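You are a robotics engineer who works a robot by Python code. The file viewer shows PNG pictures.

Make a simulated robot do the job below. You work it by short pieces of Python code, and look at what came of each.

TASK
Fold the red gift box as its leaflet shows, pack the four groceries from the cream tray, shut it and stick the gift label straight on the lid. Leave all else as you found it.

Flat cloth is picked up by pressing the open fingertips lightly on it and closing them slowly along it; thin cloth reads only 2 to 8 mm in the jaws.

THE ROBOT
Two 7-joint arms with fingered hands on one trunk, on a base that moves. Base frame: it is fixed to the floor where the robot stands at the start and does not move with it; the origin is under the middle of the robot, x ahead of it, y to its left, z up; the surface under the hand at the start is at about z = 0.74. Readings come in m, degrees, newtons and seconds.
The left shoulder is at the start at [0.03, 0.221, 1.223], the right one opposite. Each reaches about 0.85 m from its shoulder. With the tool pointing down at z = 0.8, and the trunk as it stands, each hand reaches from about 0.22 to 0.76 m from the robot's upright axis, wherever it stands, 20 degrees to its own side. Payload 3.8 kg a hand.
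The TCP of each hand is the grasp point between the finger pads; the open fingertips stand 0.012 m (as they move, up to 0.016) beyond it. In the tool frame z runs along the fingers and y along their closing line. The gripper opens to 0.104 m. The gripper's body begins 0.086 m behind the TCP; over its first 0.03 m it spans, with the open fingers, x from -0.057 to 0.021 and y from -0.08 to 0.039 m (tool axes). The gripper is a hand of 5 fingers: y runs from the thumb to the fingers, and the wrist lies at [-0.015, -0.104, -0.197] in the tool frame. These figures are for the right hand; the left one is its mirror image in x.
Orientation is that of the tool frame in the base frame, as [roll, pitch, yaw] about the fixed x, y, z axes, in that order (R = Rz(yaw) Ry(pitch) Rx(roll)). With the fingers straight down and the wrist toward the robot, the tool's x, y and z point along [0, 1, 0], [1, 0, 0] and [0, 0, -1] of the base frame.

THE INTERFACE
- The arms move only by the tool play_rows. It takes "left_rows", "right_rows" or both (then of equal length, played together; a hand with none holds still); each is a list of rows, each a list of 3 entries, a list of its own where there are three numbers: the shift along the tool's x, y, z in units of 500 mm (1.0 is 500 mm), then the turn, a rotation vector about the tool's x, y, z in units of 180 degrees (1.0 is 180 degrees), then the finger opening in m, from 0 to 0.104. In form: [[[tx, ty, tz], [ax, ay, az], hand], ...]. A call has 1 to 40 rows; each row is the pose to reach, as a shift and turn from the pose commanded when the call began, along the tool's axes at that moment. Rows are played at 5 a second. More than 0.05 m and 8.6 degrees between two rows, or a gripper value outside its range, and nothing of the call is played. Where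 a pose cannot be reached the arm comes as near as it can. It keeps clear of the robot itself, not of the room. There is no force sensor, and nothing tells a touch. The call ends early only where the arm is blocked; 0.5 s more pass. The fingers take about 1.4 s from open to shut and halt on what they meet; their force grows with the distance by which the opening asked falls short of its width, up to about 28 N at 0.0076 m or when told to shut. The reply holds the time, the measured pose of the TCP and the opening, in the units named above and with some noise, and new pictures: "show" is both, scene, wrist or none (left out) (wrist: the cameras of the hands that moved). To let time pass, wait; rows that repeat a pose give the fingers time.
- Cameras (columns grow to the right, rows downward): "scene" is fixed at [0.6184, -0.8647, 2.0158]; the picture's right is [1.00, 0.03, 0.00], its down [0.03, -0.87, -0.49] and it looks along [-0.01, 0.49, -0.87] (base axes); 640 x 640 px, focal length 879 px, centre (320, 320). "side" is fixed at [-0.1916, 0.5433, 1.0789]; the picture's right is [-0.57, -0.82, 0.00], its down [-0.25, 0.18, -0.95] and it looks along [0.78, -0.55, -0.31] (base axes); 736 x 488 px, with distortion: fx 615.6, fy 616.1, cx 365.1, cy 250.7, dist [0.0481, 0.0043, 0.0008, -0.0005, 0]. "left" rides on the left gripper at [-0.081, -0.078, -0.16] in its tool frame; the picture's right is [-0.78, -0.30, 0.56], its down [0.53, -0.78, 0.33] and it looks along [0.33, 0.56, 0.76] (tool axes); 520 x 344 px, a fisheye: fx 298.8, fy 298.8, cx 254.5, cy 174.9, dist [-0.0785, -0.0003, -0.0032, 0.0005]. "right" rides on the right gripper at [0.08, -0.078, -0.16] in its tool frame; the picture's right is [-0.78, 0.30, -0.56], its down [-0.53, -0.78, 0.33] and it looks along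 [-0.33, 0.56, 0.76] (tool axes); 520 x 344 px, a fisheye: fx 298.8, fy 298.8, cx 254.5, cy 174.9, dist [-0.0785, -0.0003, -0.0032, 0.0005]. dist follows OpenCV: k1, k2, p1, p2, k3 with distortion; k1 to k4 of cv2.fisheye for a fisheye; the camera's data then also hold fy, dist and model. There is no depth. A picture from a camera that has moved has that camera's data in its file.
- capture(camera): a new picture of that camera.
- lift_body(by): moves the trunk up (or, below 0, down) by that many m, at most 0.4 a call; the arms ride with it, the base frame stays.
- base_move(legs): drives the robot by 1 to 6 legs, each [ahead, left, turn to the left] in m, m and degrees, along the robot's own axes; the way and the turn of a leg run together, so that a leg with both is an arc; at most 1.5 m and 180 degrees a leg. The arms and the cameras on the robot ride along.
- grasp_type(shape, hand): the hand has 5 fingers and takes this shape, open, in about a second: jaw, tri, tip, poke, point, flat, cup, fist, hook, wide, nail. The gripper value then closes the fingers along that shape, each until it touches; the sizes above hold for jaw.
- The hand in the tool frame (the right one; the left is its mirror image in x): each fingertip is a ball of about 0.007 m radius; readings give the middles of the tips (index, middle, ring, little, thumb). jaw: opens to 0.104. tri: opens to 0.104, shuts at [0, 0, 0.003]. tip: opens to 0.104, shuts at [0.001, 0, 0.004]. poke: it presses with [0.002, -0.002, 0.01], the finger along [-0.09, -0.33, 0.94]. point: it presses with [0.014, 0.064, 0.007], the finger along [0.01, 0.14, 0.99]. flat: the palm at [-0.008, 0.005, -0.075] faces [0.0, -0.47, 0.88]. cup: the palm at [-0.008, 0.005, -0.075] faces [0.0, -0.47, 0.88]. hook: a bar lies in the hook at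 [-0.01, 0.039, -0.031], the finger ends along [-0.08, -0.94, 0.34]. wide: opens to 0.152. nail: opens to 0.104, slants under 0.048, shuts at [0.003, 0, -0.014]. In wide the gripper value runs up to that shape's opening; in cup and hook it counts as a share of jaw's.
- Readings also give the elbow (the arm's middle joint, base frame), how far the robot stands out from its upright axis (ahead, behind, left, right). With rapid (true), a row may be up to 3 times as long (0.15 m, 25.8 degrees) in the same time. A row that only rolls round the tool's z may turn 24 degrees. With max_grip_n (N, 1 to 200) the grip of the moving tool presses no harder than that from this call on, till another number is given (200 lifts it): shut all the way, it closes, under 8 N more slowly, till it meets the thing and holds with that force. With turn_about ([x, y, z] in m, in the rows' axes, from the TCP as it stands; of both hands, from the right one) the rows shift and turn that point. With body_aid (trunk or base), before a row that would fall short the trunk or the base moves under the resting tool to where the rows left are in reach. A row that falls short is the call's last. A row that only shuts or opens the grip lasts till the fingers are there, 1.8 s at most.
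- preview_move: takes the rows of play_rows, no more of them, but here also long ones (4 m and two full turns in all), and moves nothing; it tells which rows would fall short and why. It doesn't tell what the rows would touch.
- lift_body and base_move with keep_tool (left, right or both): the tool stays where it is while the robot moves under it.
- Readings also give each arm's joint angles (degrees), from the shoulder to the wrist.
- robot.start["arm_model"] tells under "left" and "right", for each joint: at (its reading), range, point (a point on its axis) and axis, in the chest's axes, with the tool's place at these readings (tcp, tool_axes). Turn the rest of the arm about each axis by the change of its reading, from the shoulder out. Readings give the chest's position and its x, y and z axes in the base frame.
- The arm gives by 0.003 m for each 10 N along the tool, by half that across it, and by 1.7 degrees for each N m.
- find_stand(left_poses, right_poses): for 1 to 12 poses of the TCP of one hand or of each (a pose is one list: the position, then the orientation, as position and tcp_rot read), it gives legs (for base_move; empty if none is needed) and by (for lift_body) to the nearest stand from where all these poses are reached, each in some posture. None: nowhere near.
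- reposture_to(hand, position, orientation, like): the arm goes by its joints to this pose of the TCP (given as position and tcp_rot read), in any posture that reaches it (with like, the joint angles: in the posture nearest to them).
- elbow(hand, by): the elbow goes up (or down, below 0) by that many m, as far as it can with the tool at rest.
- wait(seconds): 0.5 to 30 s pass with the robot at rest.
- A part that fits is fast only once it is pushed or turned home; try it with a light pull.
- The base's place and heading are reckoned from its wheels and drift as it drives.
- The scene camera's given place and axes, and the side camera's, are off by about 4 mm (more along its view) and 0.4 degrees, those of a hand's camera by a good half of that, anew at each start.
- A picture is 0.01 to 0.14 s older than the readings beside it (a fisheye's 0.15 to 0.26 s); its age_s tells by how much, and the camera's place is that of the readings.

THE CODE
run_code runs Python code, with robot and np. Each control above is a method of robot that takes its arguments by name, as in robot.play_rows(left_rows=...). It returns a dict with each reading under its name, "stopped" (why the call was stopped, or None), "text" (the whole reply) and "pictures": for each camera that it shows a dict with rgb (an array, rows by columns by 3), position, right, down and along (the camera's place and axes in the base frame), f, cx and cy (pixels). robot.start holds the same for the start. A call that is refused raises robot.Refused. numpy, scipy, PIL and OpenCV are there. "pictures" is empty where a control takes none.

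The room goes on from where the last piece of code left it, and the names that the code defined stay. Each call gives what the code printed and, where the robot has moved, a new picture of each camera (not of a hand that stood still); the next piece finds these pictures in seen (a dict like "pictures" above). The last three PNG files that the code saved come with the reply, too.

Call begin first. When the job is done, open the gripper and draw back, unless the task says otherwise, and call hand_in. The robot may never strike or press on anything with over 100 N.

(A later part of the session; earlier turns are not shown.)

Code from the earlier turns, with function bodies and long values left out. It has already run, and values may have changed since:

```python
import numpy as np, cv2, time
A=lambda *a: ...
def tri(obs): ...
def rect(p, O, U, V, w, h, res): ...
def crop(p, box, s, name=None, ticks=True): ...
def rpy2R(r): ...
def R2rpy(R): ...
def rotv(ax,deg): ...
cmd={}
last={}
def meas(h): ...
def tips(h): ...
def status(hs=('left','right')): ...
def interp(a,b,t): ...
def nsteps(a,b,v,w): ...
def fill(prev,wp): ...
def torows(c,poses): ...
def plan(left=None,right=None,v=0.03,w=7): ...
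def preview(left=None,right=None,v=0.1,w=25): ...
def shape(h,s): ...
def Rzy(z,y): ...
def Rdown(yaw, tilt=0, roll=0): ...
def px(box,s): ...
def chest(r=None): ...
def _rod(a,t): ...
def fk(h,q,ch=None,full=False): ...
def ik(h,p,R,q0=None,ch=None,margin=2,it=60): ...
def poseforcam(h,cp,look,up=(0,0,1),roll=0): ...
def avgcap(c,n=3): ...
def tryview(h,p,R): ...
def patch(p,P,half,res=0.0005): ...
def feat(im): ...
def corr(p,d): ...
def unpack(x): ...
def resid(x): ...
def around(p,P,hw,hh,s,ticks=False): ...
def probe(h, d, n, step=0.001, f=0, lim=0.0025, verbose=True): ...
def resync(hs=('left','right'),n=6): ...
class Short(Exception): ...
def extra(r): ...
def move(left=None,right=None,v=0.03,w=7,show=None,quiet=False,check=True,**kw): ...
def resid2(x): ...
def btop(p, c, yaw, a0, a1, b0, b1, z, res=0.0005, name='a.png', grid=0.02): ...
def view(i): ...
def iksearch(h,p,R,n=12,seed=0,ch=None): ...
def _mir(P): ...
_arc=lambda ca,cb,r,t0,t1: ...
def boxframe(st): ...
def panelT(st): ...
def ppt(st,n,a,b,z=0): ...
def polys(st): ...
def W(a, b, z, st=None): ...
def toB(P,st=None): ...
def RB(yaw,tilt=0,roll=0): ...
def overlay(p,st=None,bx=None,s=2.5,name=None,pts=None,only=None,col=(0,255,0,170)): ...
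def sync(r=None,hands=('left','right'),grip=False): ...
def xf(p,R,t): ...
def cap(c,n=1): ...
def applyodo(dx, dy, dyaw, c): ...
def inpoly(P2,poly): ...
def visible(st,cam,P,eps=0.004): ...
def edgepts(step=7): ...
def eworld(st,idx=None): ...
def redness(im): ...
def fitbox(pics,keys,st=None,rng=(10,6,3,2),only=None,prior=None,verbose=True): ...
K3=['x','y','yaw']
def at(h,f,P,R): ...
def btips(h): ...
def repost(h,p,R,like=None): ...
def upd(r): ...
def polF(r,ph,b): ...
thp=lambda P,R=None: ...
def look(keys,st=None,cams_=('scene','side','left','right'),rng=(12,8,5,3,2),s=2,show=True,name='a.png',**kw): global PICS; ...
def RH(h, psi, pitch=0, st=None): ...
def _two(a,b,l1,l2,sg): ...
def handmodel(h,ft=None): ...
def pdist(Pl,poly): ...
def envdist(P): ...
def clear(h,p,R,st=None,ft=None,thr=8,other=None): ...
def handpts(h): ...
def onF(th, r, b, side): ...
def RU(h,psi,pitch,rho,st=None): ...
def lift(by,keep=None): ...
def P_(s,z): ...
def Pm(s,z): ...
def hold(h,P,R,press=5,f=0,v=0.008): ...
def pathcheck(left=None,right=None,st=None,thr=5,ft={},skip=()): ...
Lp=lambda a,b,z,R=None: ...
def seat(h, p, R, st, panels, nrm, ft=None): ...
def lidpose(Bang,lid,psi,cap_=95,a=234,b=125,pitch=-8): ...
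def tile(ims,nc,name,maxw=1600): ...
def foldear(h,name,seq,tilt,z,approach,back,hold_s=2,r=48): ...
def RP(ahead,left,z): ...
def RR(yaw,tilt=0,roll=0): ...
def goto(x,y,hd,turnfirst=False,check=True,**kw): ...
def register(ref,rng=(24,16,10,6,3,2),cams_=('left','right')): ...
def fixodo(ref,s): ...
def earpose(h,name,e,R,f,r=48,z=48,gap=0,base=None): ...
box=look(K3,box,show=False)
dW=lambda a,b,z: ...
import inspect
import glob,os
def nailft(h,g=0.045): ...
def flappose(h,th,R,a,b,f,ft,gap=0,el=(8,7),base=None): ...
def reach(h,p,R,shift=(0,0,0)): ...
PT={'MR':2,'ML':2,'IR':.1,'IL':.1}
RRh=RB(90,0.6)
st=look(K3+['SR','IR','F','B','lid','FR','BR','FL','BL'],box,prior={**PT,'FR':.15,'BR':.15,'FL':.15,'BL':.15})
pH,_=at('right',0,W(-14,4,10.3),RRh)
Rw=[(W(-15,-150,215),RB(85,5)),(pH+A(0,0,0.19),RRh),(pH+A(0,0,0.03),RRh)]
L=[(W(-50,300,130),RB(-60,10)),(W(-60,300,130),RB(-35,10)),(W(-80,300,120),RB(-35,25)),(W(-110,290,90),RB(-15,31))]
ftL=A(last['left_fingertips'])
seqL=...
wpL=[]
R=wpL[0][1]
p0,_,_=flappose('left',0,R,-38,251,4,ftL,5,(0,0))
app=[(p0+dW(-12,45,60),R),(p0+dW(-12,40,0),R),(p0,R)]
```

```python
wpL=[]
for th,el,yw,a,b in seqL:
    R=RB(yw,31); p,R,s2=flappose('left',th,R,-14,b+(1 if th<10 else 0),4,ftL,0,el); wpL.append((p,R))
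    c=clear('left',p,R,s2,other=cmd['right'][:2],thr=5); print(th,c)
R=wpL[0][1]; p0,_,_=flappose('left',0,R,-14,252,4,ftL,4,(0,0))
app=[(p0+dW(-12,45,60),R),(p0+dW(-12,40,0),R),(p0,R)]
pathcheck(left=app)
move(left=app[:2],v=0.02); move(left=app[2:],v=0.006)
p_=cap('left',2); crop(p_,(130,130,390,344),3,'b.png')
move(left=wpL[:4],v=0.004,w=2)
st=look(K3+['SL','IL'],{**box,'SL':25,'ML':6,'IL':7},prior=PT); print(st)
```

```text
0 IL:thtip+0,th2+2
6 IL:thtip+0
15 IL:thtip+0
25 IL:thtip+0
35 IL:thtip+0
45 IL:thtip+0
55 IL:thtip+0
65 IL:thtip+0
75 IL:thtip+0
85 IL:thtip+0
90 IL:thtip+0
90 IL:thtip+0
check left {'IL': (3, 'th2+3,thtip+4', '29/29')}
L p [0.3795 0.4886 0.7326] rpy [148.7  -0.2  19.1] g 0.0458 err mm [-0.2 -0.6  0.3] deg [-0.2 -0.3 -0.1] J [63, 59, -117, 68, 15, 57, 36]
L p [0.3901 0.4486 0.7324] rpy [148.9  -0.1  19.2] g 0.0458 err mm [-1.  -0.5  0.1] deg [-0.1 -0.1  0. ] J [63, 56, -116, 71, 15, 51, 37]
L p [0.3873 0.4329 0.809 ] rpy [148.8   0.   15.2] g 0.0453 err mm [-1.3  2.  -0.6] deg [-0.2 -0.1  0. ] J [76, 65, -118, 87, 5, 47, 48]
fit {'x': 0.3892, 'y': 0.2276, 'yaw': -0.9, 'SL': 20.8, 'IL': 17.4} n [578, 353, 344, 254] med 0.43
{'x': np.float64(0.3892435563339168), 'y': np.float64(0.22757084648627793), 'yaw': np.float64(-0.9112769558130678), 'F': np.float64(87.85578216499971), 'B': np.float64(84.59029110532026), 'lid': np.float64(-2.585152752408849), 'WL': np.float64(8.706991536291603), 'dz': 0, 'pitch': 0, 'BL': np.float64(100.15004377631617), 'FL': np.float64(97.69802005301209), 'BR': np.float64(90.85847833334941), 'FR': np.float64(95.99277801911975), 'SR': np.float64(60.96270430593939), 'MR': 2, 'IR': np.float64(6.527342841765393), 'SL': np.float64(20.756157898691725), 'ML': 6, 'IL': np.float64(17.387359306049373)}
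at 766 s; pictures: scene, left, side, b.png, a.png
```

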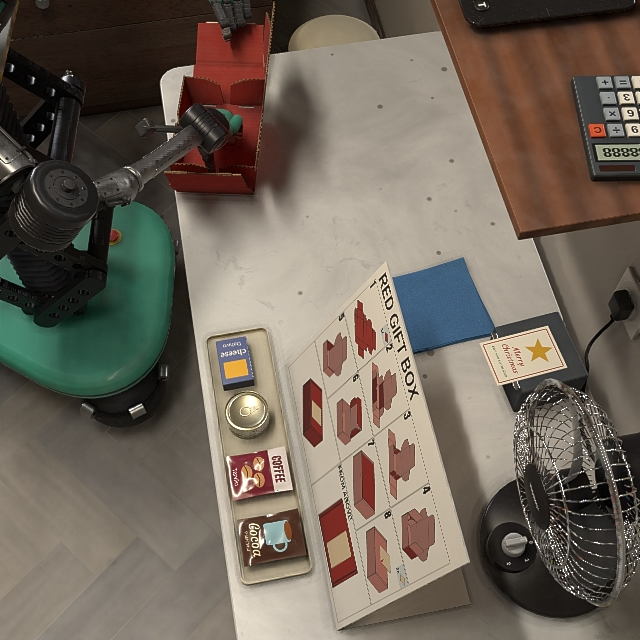

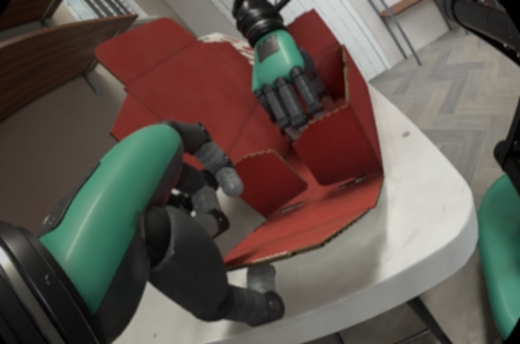

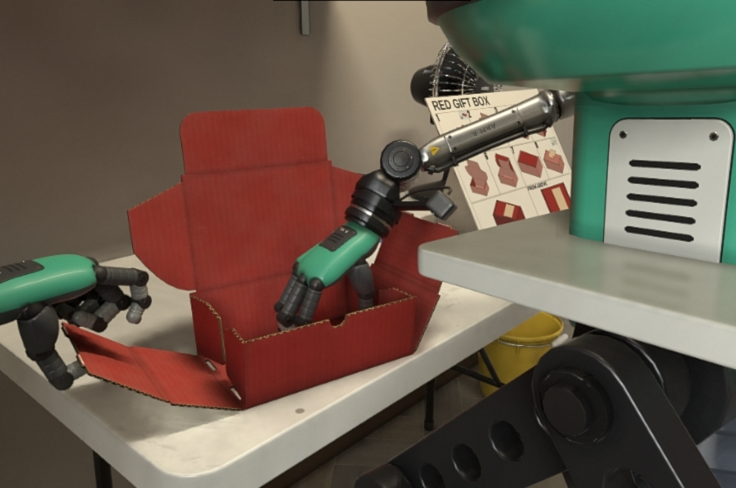

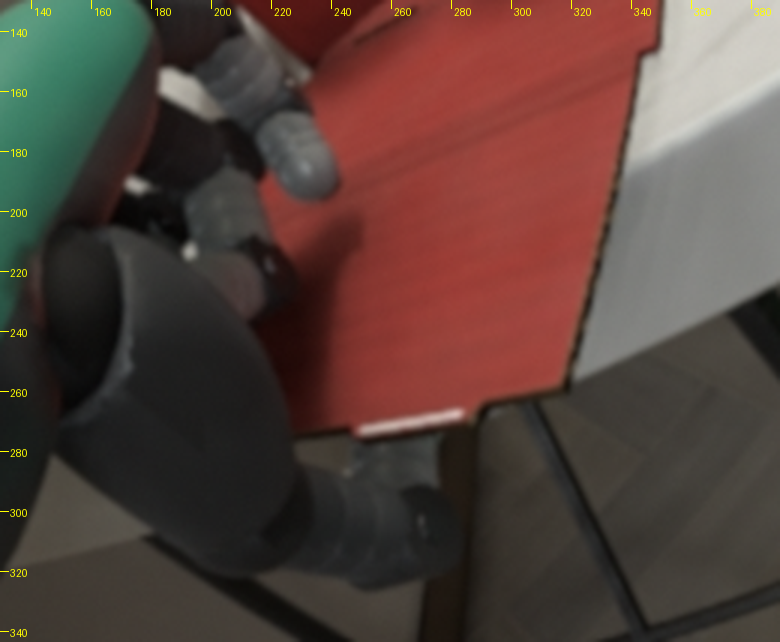

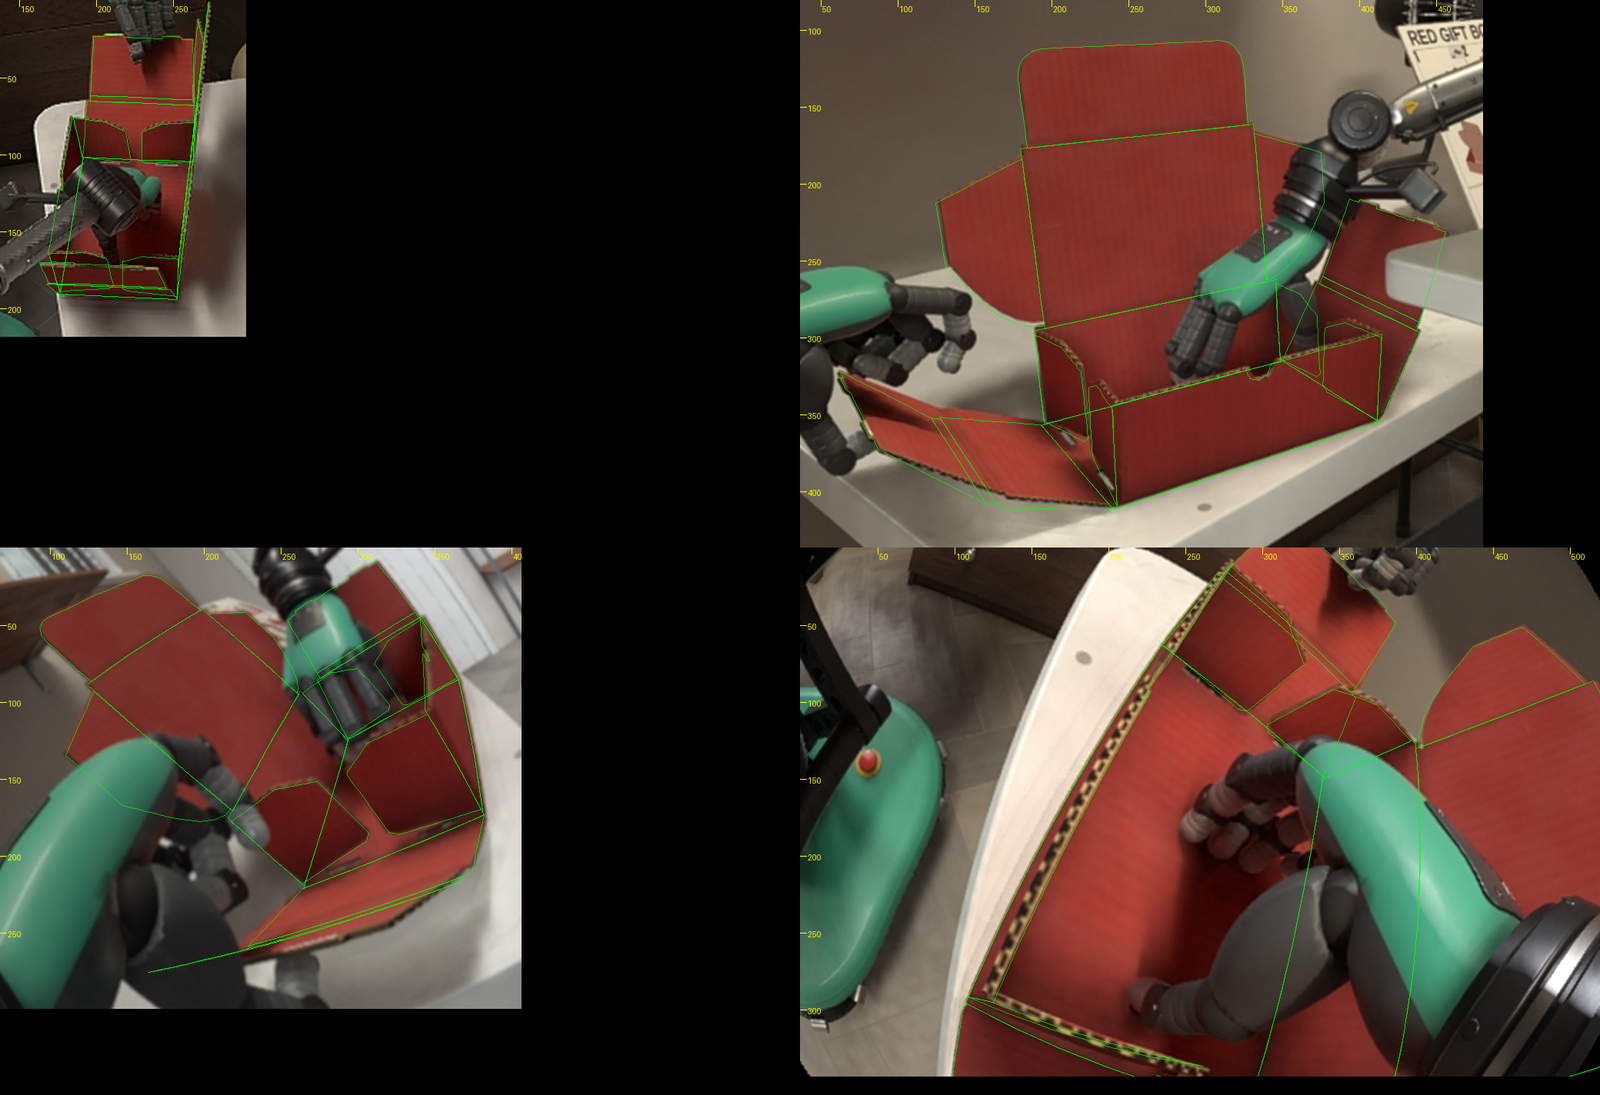

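```python
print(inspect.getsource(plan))
move(left=wpL[4:9],v=0.005,w=2.5)
st=look(K3+['SL','IL'],{**box,'SL':75,'ML':6,'IL':7},prior=PT,show=False); print(st)
if abs(st['SL']-75)<7 and abs(st['yaw']-box['yaw'])<2:
    move(left=wpL[9:],v=0.004,w=2.5)
    st=look(K3+['SL','IL','F','B','lid'],{**box,'SL':90,'ML':17,'IL':16},prior=PT); print(st)
```

```text
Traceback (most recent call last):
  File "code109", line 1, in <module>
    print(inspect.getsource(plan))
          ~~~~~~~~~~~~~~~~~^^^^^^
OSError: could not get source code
at 766 s; pictures: none, as the robot has not moved
```

```python
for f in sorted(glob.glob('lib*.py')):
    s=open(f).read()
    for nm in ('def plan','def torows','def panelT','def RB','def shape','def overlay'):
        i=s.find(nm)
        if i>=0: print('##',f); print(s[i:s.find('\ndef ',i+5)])
move(left=wpL[4:9],v=0.005,w=2.5)
st=look(K3+['SL','IL'],{**box,'SL':75,'ML':6,'IL':7},prior=PT,show=False); print(st)
if abs(st['SL']-75)<7 and abs(st['yaw']-box['yaw'])<2:
    move(left=wpL[9:],v=0.004,w=2.5)
    st=look(K3+['SL','IL','F','B','lid'],{**box,'SL':90,'ML':17,'IL':16},prior=PT); print(st)
```

```text
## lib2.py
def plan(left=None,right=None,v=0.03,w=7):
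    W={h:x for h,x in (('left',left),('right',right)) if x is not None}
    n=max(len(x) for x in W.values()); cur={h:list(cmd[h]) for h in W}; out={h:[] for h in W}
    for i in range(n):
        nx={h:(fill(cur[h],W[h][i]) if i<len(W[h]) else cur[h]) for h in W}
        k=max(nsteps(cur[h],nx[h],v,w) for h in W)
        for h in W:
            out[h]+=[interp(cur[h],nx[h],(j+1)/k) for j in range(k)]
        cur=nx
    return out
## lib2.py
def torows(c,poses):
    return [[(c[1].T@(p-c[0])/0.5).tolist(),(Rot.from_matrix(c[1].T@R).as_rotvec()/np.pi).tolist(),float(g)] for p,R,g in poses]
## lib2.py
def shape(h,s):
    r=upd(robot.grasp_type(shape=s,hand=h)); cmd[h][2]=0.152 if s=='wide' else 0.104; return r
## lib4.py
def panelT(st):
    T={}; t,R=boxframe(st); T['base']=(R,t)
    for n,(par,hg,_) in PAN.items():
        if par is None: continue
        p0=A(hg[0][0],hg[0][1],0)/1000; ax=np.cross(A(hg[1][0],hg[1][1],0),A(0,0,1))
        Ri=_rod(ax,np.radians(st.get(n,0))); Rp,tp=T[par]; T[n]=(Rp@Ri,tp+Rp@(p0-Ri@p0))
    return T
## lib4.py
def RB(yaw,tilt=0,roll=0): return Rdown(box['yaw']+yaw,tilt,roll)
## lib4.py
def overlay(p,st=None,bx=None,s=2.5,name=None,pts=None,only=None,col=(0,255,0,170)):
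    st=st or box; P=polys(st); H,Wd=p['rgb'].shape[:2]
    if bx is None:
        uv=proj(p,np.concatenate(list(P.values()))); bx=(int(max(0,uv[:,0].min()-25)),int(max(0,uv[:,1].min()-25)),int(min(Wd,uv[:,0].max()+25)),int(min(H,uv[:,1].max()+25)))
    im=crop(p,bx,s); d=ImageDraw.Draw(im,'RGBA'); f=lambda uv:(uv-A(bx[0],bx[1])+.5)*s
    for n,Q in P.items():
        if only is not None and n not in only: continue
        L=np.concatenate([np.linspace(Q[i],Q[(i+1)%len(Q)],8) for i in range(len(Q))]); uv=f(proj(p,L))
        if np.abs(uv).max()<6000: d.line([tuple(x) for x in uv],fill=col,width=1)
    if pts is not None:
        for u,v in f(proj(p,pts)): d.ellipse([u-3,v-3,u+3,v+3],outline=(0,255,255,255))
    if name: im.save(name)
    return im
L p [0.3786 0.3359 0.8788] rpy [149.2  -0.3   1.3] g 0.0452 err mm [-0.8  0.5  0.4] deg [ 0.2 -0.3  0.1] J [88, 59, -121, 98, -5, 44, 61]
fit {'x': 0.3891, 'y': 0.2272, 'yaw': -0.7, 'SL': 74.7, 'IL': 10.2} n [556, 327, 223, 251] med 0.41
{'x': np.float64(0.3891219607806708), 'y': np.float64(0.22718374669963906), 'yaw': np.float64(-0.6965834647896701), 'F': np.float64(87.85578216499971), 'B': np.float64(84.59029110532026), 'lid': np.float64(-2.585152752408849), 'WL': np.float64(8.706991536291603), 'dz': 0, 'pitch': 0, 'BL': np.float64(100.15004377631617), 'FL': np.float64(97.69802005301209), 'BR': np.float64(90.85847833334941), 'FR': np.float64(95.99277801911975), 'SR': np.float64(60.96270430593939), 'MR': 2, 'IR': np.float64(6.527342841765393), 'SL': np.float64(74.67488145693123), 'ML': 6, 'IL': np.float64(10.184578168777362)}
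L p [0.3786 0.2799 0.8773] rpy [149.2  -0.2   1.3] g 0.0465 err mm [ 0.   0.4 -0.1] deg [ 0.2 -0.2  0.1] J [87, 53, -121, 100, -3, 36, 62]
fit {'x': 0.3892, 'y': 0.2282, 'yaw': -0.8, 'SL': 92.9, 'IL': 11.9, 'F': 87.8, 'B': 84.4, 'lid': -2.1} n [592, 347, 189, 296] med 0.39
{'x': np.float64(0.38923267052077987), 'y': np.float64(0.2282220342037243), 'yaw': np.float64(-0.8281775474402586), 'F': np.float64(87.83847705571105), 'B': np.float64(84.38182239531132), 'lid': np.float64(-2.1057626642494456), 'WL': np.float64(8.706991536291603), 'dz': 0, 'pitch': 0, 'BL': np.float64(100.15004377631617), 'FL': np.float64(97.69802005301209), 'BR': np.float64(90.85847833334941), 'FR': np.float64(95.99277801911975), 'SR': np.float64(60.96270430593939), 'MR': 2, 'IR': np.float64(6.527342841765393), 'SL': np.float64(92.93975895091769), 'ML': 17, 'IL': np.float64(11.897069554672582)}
at 775 s; pictures: scene, left, side, a.png
```

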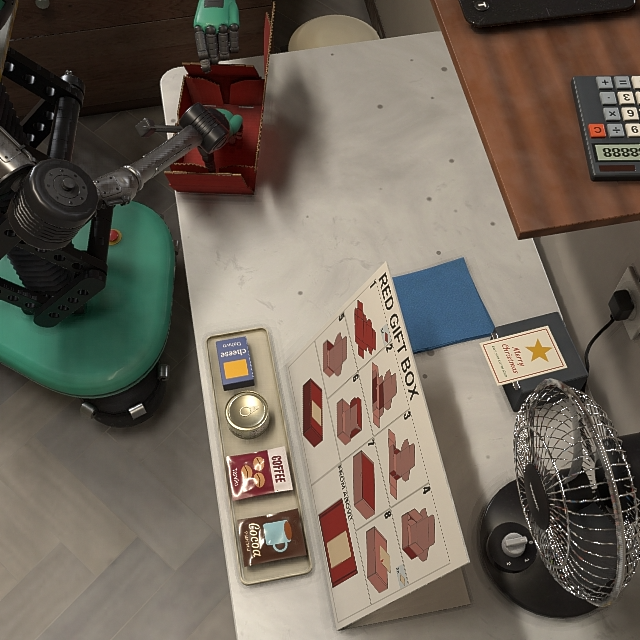

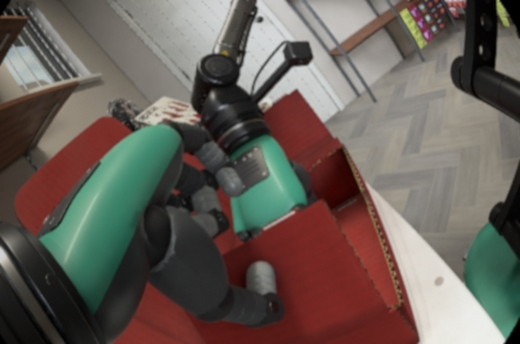

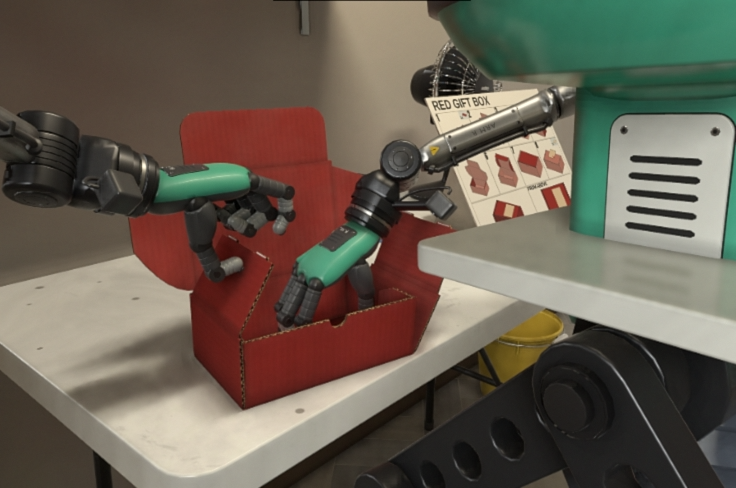

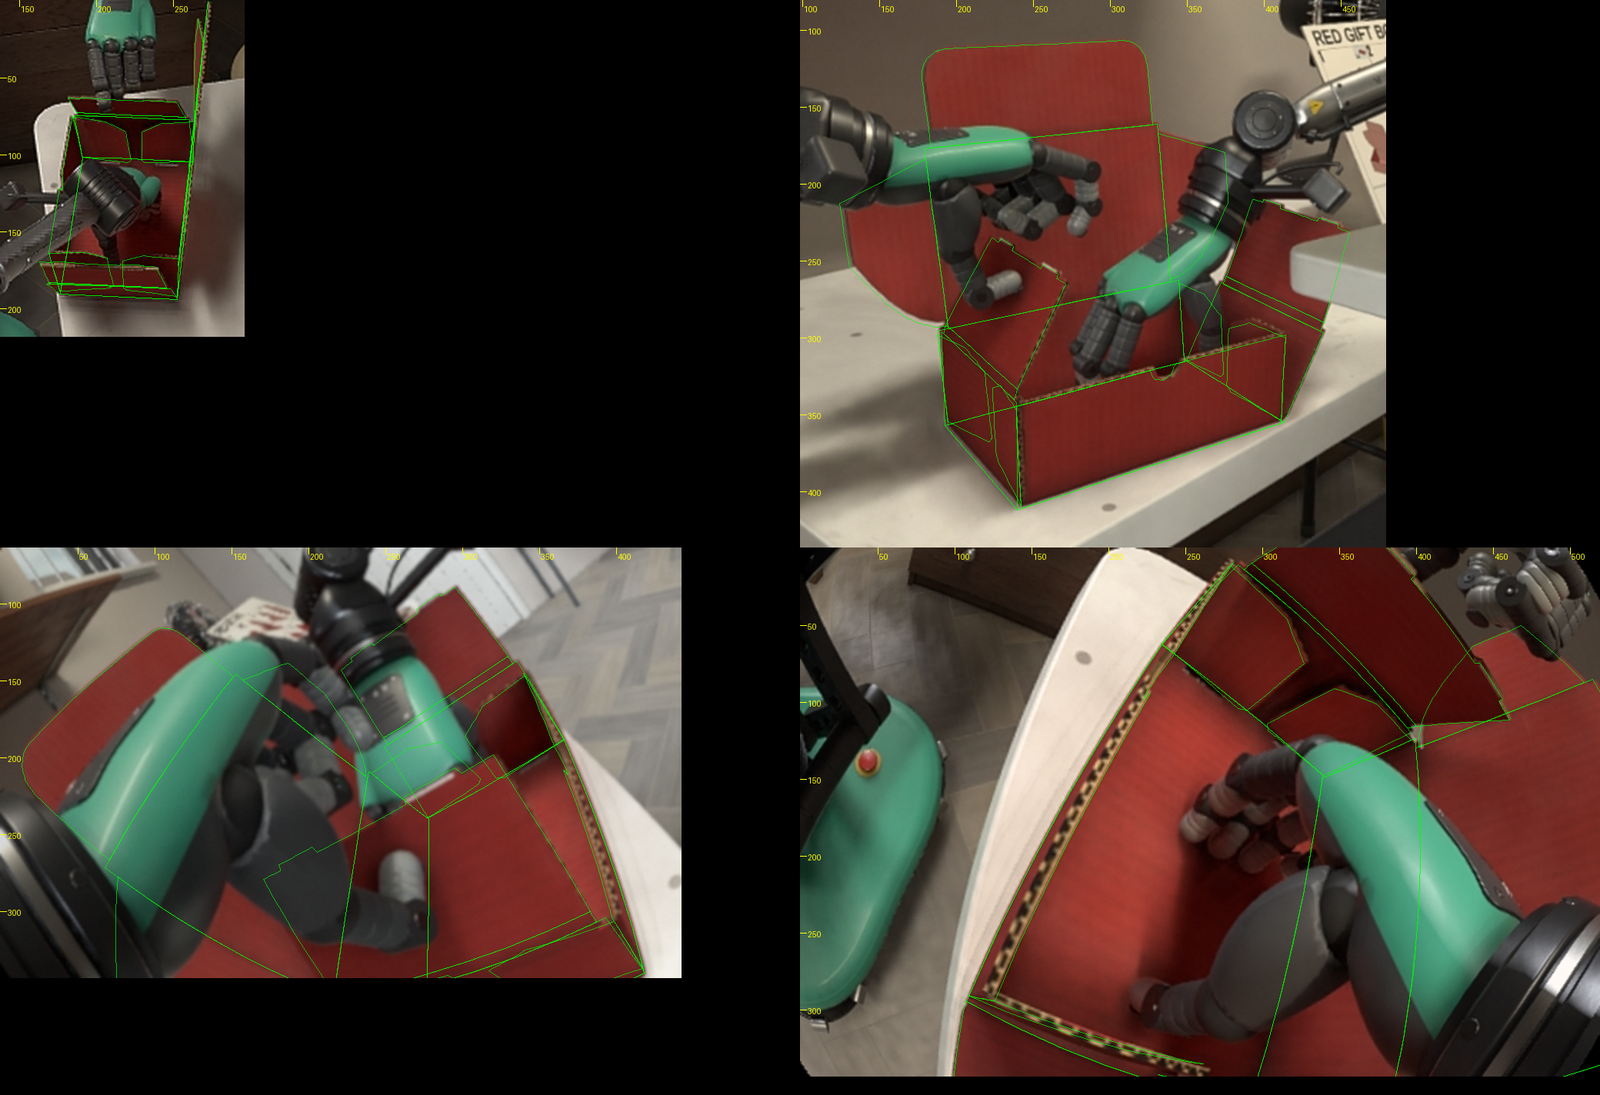

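```python
wp=[]
for T,ti in ((45,30),(57,28),(68,26)):
    R=RB(-88,ti); p,R,s2=flappose('left',91,R,-14,245,4,ftL,0,(T*0.55,T*0.45)); wp.append((p,R))
    print(T,np.round(toB(p+R@ftL[4])),clear('left',p,R,s2,other=cmd['right'][:2],thr=14))
move(left=wp,v=0.003,w=2)
st=look(K3+['SL','IL'],{**st,'SL':91,'ML':37,'IL':31},prior=PT,name='b.png'); print(st)
sB=dict(st)
# draw back along the way the flap springs
back=[]
for th,T in ((88,45),(75,35),(60,30),(50,28)):
    R=RB(-88,31); p,R,s2=flappose('left',th,R,-14,245,4,ftL,0,(T*0.55,T*0.45)); back.append((p,R))
move(left=back,v=0.008,w=3)
move(left=[(cmd['left'][0]+dW(0,45,25),)],v=0.015)
st=look(K3+['SL','IL'],{**st,'SL':61,'ML':20,'IL':15},prior=PT); print(st)
```

```text
45 [-14.  72. 128.] IL:thtip+0,th2+9
57 [-14.  63. 120.] IL:thtip+0,th2+6
68 [-14.  56. 111.] IL:thtip+0,th2+2
L p [0.3785 0.2499 0.8527] rpy [153.9   0.    1.2] g 0.0457 err mm [ 0.3 -0.6  0.4] deg [-0.1 -0.   0. ] J [88, 46, -123, 99, -4, 29, 65]
fit {'x': 0.3894, 'y': 0.2277, 'yaw': -0.8, 'SL': 92.5, 'IL': 27.7} n [541, 354, 163, 301] med 0.47
{'x': np.float64(0.38936287659370056), 'y': np.float64(0.227663543650031), 'yaw': np.float64(-0.8055858415736411), 'F': np.float64(87.83847705571105), 'B': np.float64(84.38182239531132), 'lid': np.float64(-2.1057626642494456), 'WL': np.float64(8.706991536291603), 'dz': 0, 'pitch': 0, 'BL': np.float64(100.15004377631617), 'FL': np.float64(97.69802005301209), 'BR': np.float64(90.85847833334941), 'FR': np.float64(95.99277801911975), 'SR': np.float64(60.96270430593939), 'MR': 2, 'IR': np.float64(6.527342841765393), 'SL': np.float64(92.53541159809926), 'ML': 37, 'IL': np.float64(27.689409030285844)}
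L p [0.3813 0.3752 0.863 ] rpy [149.1  -0.1   1.4] g 0.0458 err mm [ 1.4 -0.2  2.1] deg [ 0.1 -0.1  0.2] J [85, 61, -121, 92, -6, 50, 58]
L p [0.3806 0.4197 0.8853] rpy [149.1  -0.1   1.4] g 0.0458 err mm [ 0.1 -0.7 -0.6] deg [ 0.1 -0.1  0.2] J [92, 66, -124, 92, -7, 57, 60]
fit {'x': 0.3895, 'y': 0.2267, 'yaw': -0.8, 'SL': 61.8, 'IL': 10.7} n [573, 373, 270, 277] med 0.45
{'x': np.float64(0.38947694312067144), 'y': np.float64(0.2267491014162513), 'yaw': np.float64(-0.784701237652797), 'F': np.float64(87.83847705571105), 'B': np.float64(84.38182239531132), 'lid': np.float64(-2.1057626642494456), 'WL': np.float64(8.706991536291603), 'dz': 0, 'pitch': 0, 'BL': np.float64(100.15004377631617), 'FL': np.float64(97.69802005301209), 'BR': np.float64(90.85847833334941), 'FR': np.float64(95.99277801911975), 'SR': np.float64(60.96270430593939), 'MR': 2, 'IR': np.float64(6.527342841765393), 'SL': np.float64(61.83220314472911), 'ML': 20, 'IL': np.float64(10.675628438682976)}
at 784 s; pictures: scene, left, side, b.png, a.png
```

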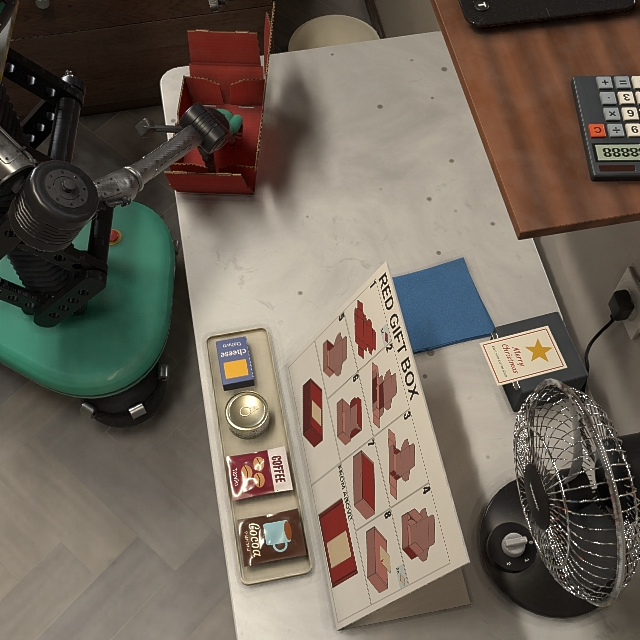

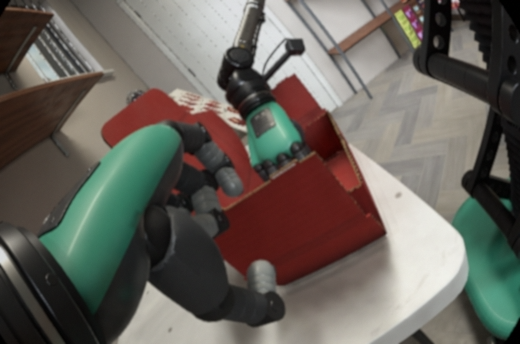

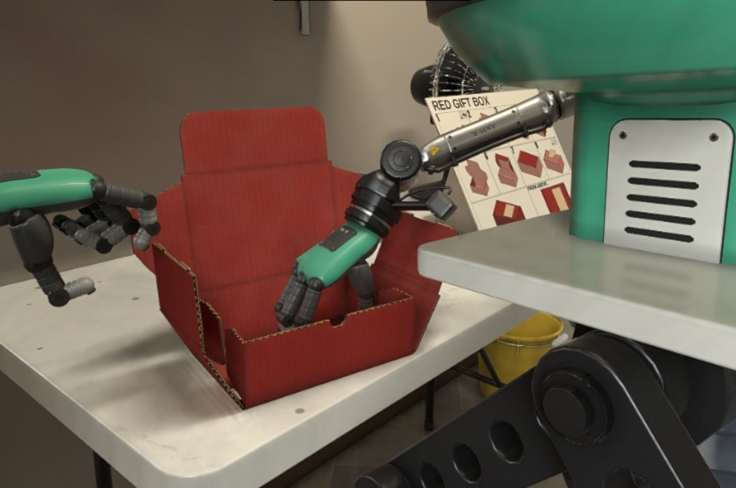

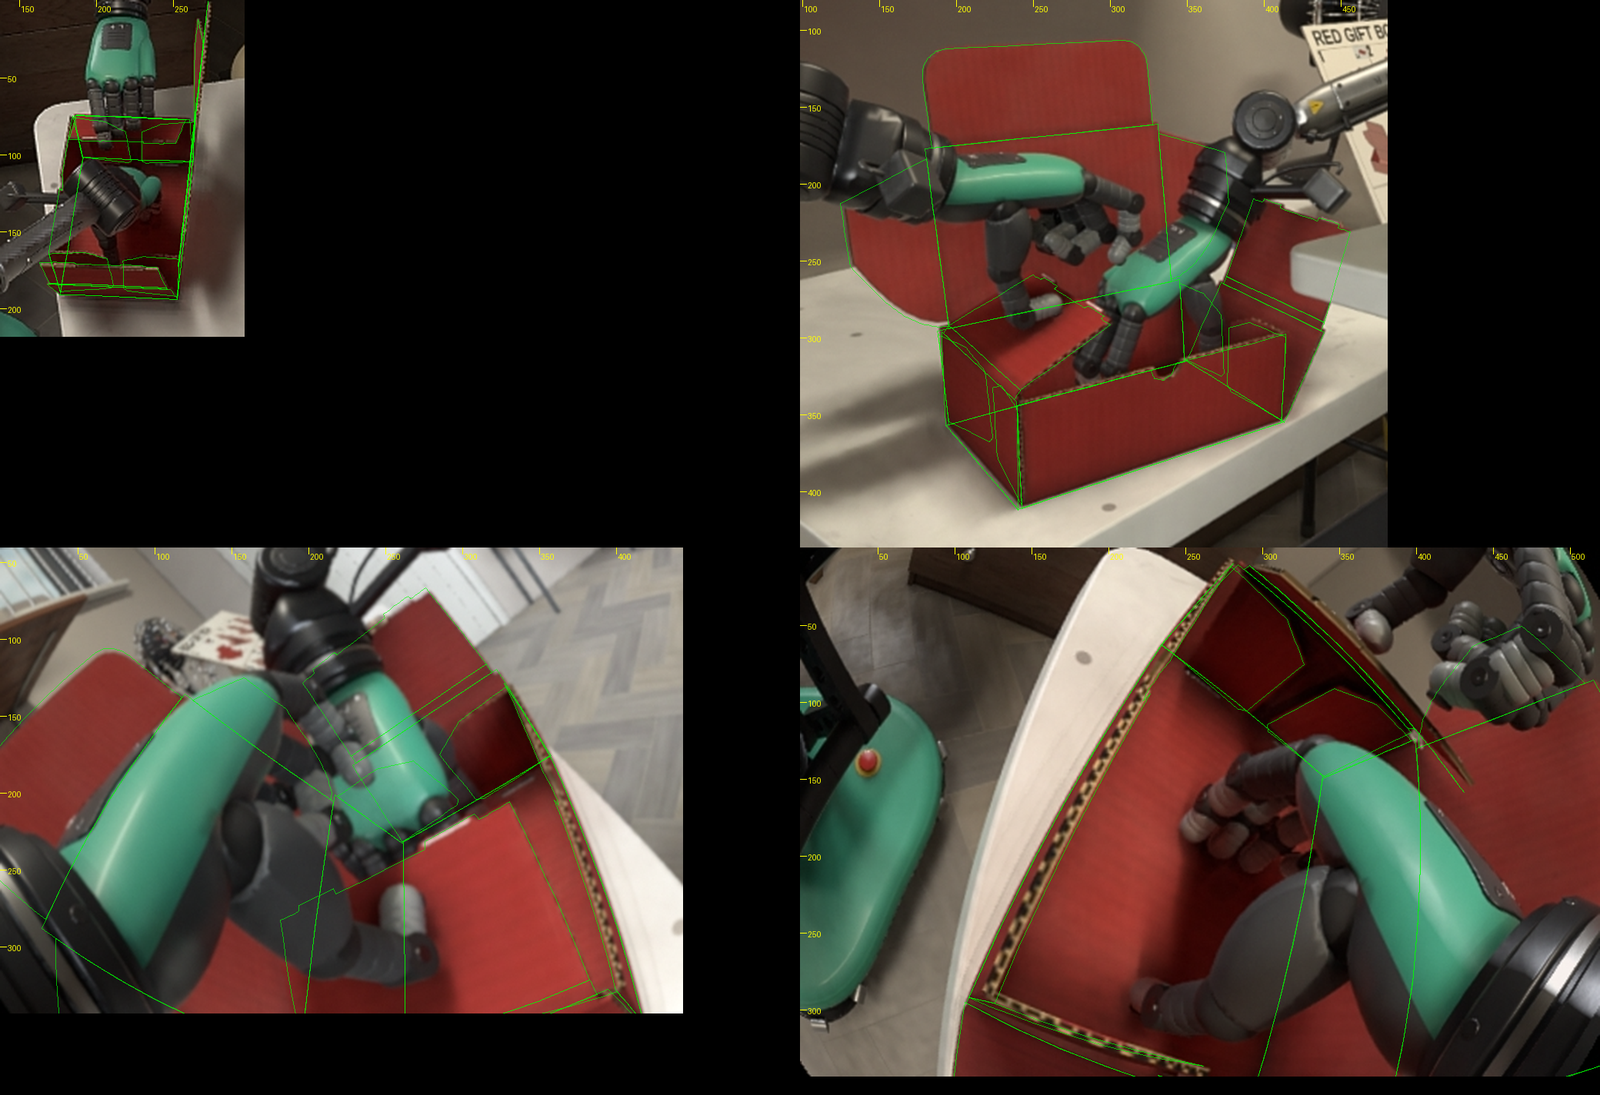

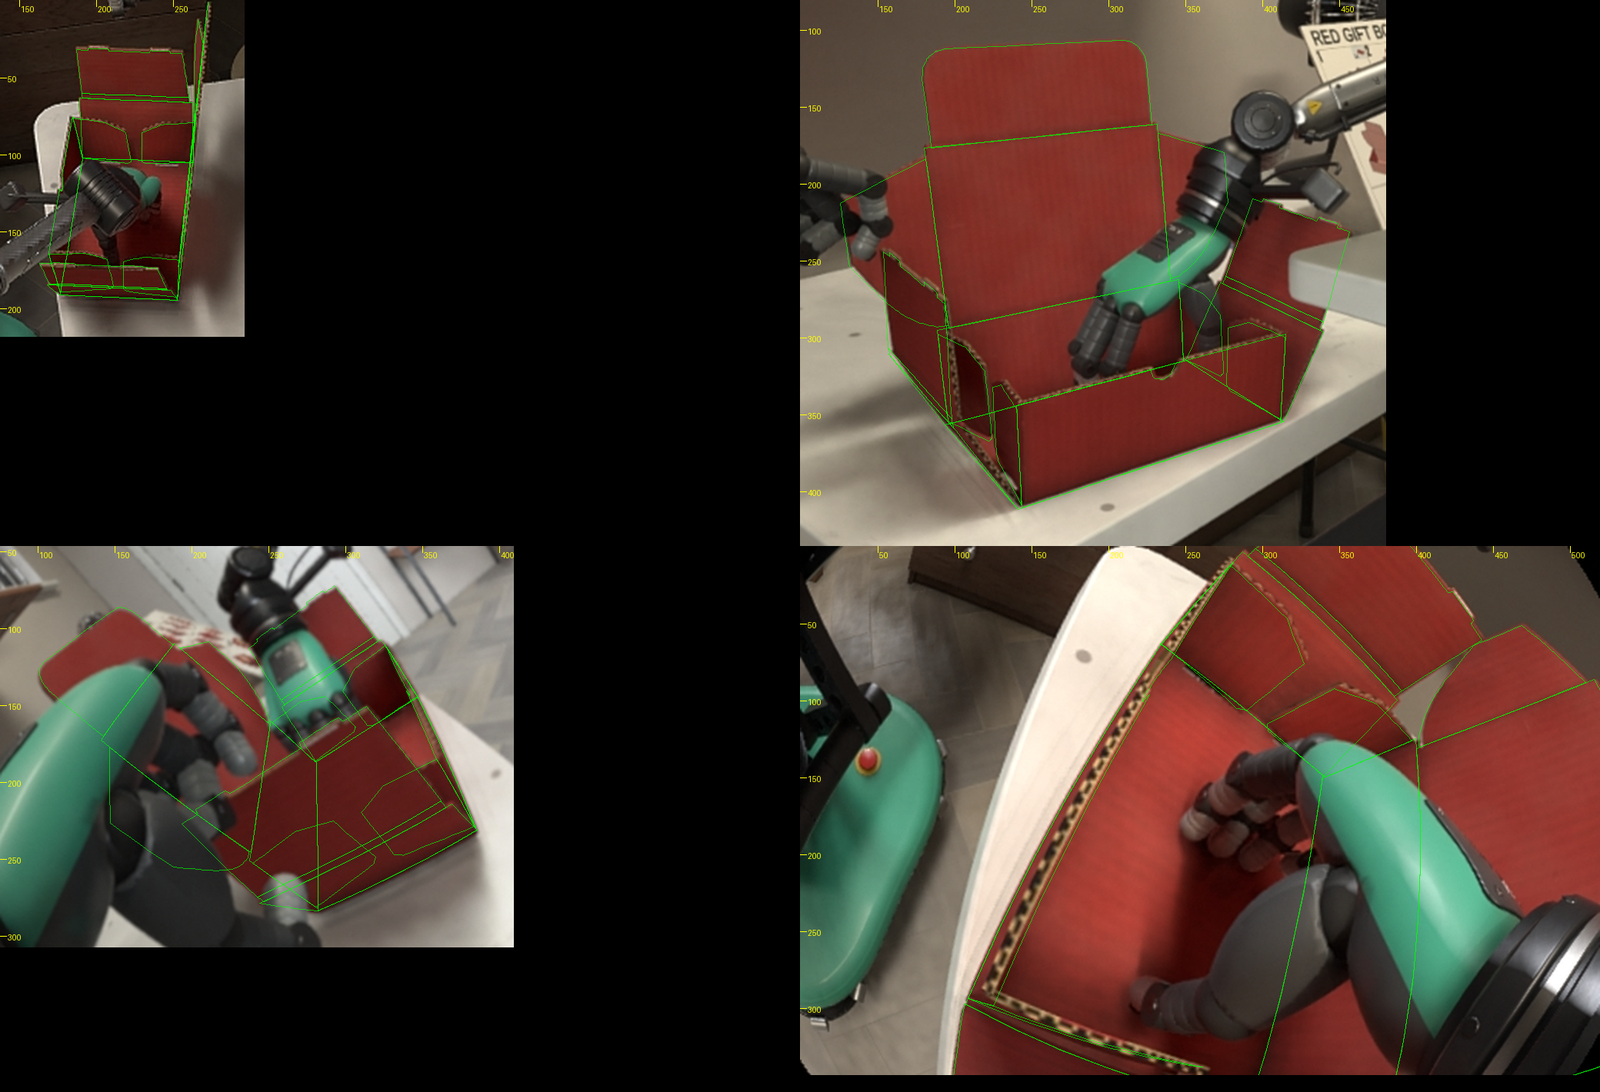

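```python
box.update(st)
move(left=[(W(-10,250,125),RB(-90,45))])
shape('left','jaw'); move(left=[(None,None,0.068)])
print(np.round(A(last['left_fingertips'])*1000))
def jawft(h,g):
    d=g/2+0.007; m=-1 if h=='left' else 1
    return A([[0.006*m,d-.0005,0.004],[-0.011*m,d,0.004],[-0.027*m,d+.001,0],[-0.042*m,d+.002,-0.012],[0,-d,0.0025]])
def rollpose(h,th,T,g,tilt=None,rf=57,a0=-10,tgap=0.5,base=None):
    s=h[0].upper(); sb=1 if h=='left' else -1; s2=dict(base or box); M=min(90,T*0.55); s2['S'+s]=th; s2['M'+s]=M; s2['I'+s]=T-M
    ft=jawft(h,g); Pf=ppt(s2,'I'+s,a0+11,sb*(191+rf),-8.6); bf=abs(toB(Pf)[1])
    if tilt is None: tilt=np.degrees(np.arccos(np.clip((118.1+tgap-bf)/(g*1000+14),-1,1)))
    R=RB(-90*sb,tilt); return Pf-R@ft[1],R,s2,ft,tilt
for th,T,g,ti in [(62,31,.068,58),(76,34,.068,58),(90,40,.068,56),(90,50,.068,None),(90,60,.068,None),(90,75,.068,None),(90,90,.068,None),(90,100,.068,None),(90,110,.064,None),(90,120,.060,None),(90,130,.055,None),(90,140,.048,None),(90,150,.040,None),(90,160,.031,None),(90,170,.022,None),(90,180,.012,None)]:
    p,R,s2,ft,ti=rollpose('left',th,T,g,ti)
    print(th,T,g,'tilt %.0f'%ti,np.round(toB(p+R@ft[1])),np.round(toB(p+R@ft[4])),clear('left',p,R,s2,ft=ft,other=cmd['right'][:2],thr=7),reach('left',p,R))
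```

```text
L p [0.3848 0.4773 0.865 ] rpy [135.   -0.3  -0.5] g 0.0458 err mm [ 1.9  0.4 -0.5] deg [-0.  -0.3  0.3] J [77, 60, -119, 67, 6, 82, 46]
L p [0.3831 0.4765 0.8648] rpy [135.3  -0.3  -0.5] g 0.0675 err mm [ 0.2 -0.4 -0.7] deg [ 0.3 -0.3  0.3] J [77, 60, -119, 67, 6, 82, 46]
[[ -6.  41.   4.]
 [ 11.  41.   4.]
 [ 27.  42.   0.]
 [ 42.  42. -12.]
 [  0. -41.   3.]]
62 31 0.068 tilt 58 [  1. 151. 133.] [-10. 196.  64.] IL:indextip+0,middletip+0,ringtip+3 ([65, 48, -116, 60, 18, 87, 39], 0.0)
76 34 0.068 tilt 58 [  1. 115. 138.] [-10. 160.  70.] IL:indextip+0,middletip+0,ringtip+4 ([67, 48, -115, 66, 18, 81, 39], 0.0)
90 40 0.068 tilt 56 [  1.  76. 133.] [-10. 123.  66.] SL:thtip+5 | IL:indextip+0,middletip+0,ringtip+4 ([67, 46, -114, 71, 17, 74, 39], 0.0)
90 50 0.068 tilt 51 [  1.  67. 127.] [-10. 120.  64.] SL:thtip+2 | IL:indextip+0,middletip+0,ringtip+4 ([70, 48, -115, 75, 14, 67, 40], 0.0)
90 60 0.068 tilt 44 [  1.  60. 119.] [-10. 120.  63.] SL:thtip+2 | IL:indextip+0,middletip+0,ringtip+4 ([74, 50, -117, 81, 10, 59, 44], 0.0001)
90 75 0.068 tilt 35 [  1.  51. 105.] [-10. 119.  60.] SL:thtip+1 | IL:indextip+0,middletip+0,ringtip+4 ([79, 50, -120, 87, 3, 48, 50], 0.0)
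90 90 0.068 tilt 28 [ 1. 46. 90.] [-10. 119.  53.] SL:thtip+1 | IL:indextip+0,middletip+0,ringtip+4 ([82, 49, -123, 89, -2, 42, 55], 0.0001)
90 100 0.068 tilt 26 [ 1. 45. 80.] [-10. 119.  45.] SL:thtip+1 | IL:indextip+0,middletip+0,ringtip+4 ([82, 48, -123, 89, -2, 41, 55], 0.0001)
90 110 0.064 tilt 21 [ 1. 46. 69.] [-10. 119.  42.] SL:thtip+1 | IL:indextip+0,middletip+0,ringtip+4 ([85, 47, -126, 91, -7, 36, 61], 0.0)
90 120 0.06 tilt 19 [ 1. 48. 59.] [-10. 119.  37.] SL:thtip+1 | IL:indextip+0,middletip+0,ringtip+3 ([86, 45, -128, 91, -8, 34, 63], 0.0)
90 130 0.055 tilt 17 [ 1. 53. 49.] [-10. 119.  30.] SL:thtip+1 | IL:indextip+0,middletip+0,ringtip+3 ([86, 45, -129, 90, -9, 33, 63], 0.0)
90 140 0.048 tilt 14 [ 1. 58. 41.] [-10. 119.  27.] SL:thtip+1 | IL:indextip+0,middletip+0,ringtip+3 ([88, 43, -131, 91, -11, 31, 66], 0.0001)
90 150 0.04 tilt 11 [ 1. 66. 33.] [-10. 119.  24.] SL:thtip+1 | IL:indextip+0,middletip+0,ringtip+2 ([90, 42, -133, 91, -14, 29, 69], 0.0001)
90 160 0.031 tilt 7 [ 1. 74. 27.] [-10. 119.  23.] SL:thtip+1 | IL:indextip+0,middletip+0,ringtip+2 ([93, 40, -136, 93, -17, 26, 75], 0.0)
90 170 0.022 tilt 10 [ 1. 83. 22.] [-10. 119.  18.] FL:indextip+6 | BL:middletip+5,ringtip+5,littletip+6 | SL:thtip+1 | IL:indextip+0,middletip+0,ringtip+1 ([89, 42, -133, 90, -14, 29, 69], 0.0001)
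90 180 0.012 tilt 9 [ 1. 93. 20.] [-10. 119.  18.] FL:indextip-3,middletip+0,index1+3 | BL:ringtip-5,littletip-3,middletip-1 | SL:thtip+1,indextip+7,littletip+7 | ML:index1+5,little1+5 | IL:indextip+0,littletip+0,middletip+0 ([90, 42, -134, 91, -15, 28, 71], 0.0002)
at 787 s; pictures: scene, left, side
```

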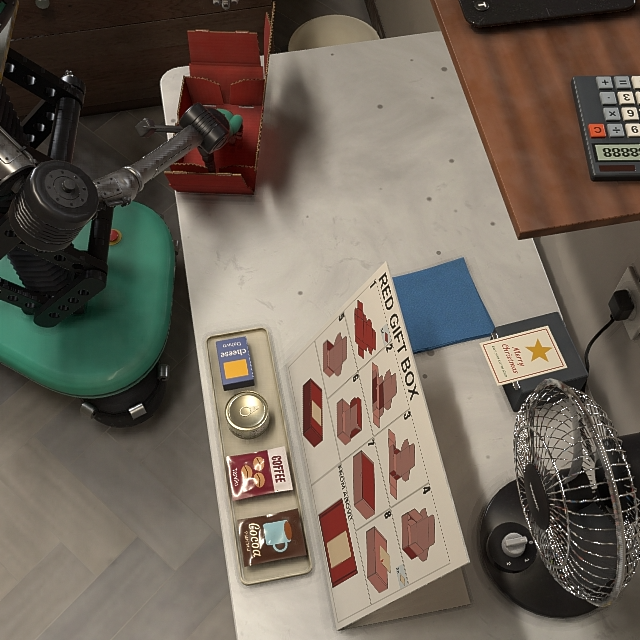

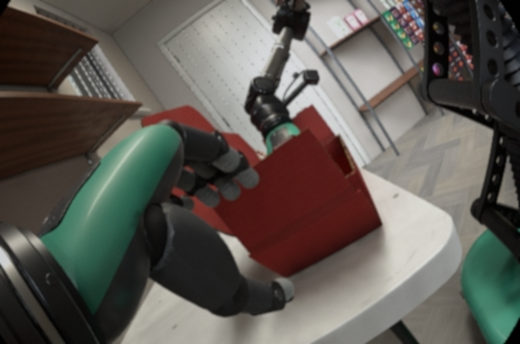

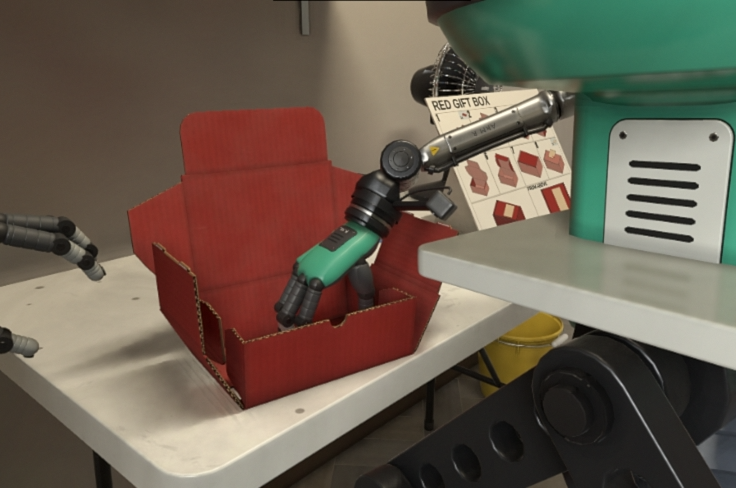

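```python
tab1=[(62,31,.068,58),(76,34,.068,58),(91,40,.068,56),(91,50,.068,None),(91,60,.068,None),(91,75,.068,None),(91,90,.068,None)]
wp=[rollpose('left',*t,rf=55,tgap=-0.5)[:2] for t in tab1]
move(left=[(wp[0][0]+dW(0,15,0),wp[0][1])],v=0.015)
move(left=wp[:3],v=0.006,w=2)
move(left=wp[3:],v=0.004,w=1.5)
st=look(K3+['SL','IL'],{**box,'SL':91,'ML':50,'IL':40},prior=PT); print(st)
```

```text
L p [0.3809 0.4169 0.8386] rpy [121.8   0.   -1.1] g 0.0674 err mm [-1.2 -1.1  0.2] deg [-0.2  0.  -0.3] J [64, 48, -114, 57, 16, 90, 40]
L p [0.3811 0.3282 0.84  ] rpy [123.9  -0.1  -0.7] g 0.0674 err mm [0.2 0.2 0.6] deg [-0.1 -0.1  0.1] J [66, 46, -114, 71, 17, 74, 38]
L p [0.3797 0.3119 0.8131] rpy [149.7  -0.2  -0.8] g 0.0674 err mm [-1.   0.9  0.5] deg [-0.2 -0.2  0. ] J [82, 48, -125, 88, 4, 44, 50]
fit {'x': 0.3891, 'y': 0.2288, 'yaw': -0.7, 'SL': 92.2, 'IL': 34.5} n [518, 288, 274, 242] med 0.49
{'x': np.float64(0.38906168281815606), 'y': np.float64(0.22879714283957903), 'yaw': np.float64(-0.7280377060195455), 'F': np.float64(87.83847705571105), 'B': np.float64(84.38182239531132), 'lid': np.float64(-2.1057626642494456), 'WL': np.float64(8.706991536291603), 'dz': 0, 'pitch': 0, 'BL': np.float64(100.15004377631617), 'FL': np.float64(97.69802005301209), 'BR': np.float64(90.85847833334941), 'FR': np.float64(95.99277801911975), 'SR': np.float64(60.96270430593939), 'MR': 2, 'IR': np.float64(6.527342841765393), 'SL': np.float64(92.2153451678844), 'ML': 50, 'IL': np.float64(34.462596591530534)}
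at 797 s; pictures: scene, left, side, a.png
```

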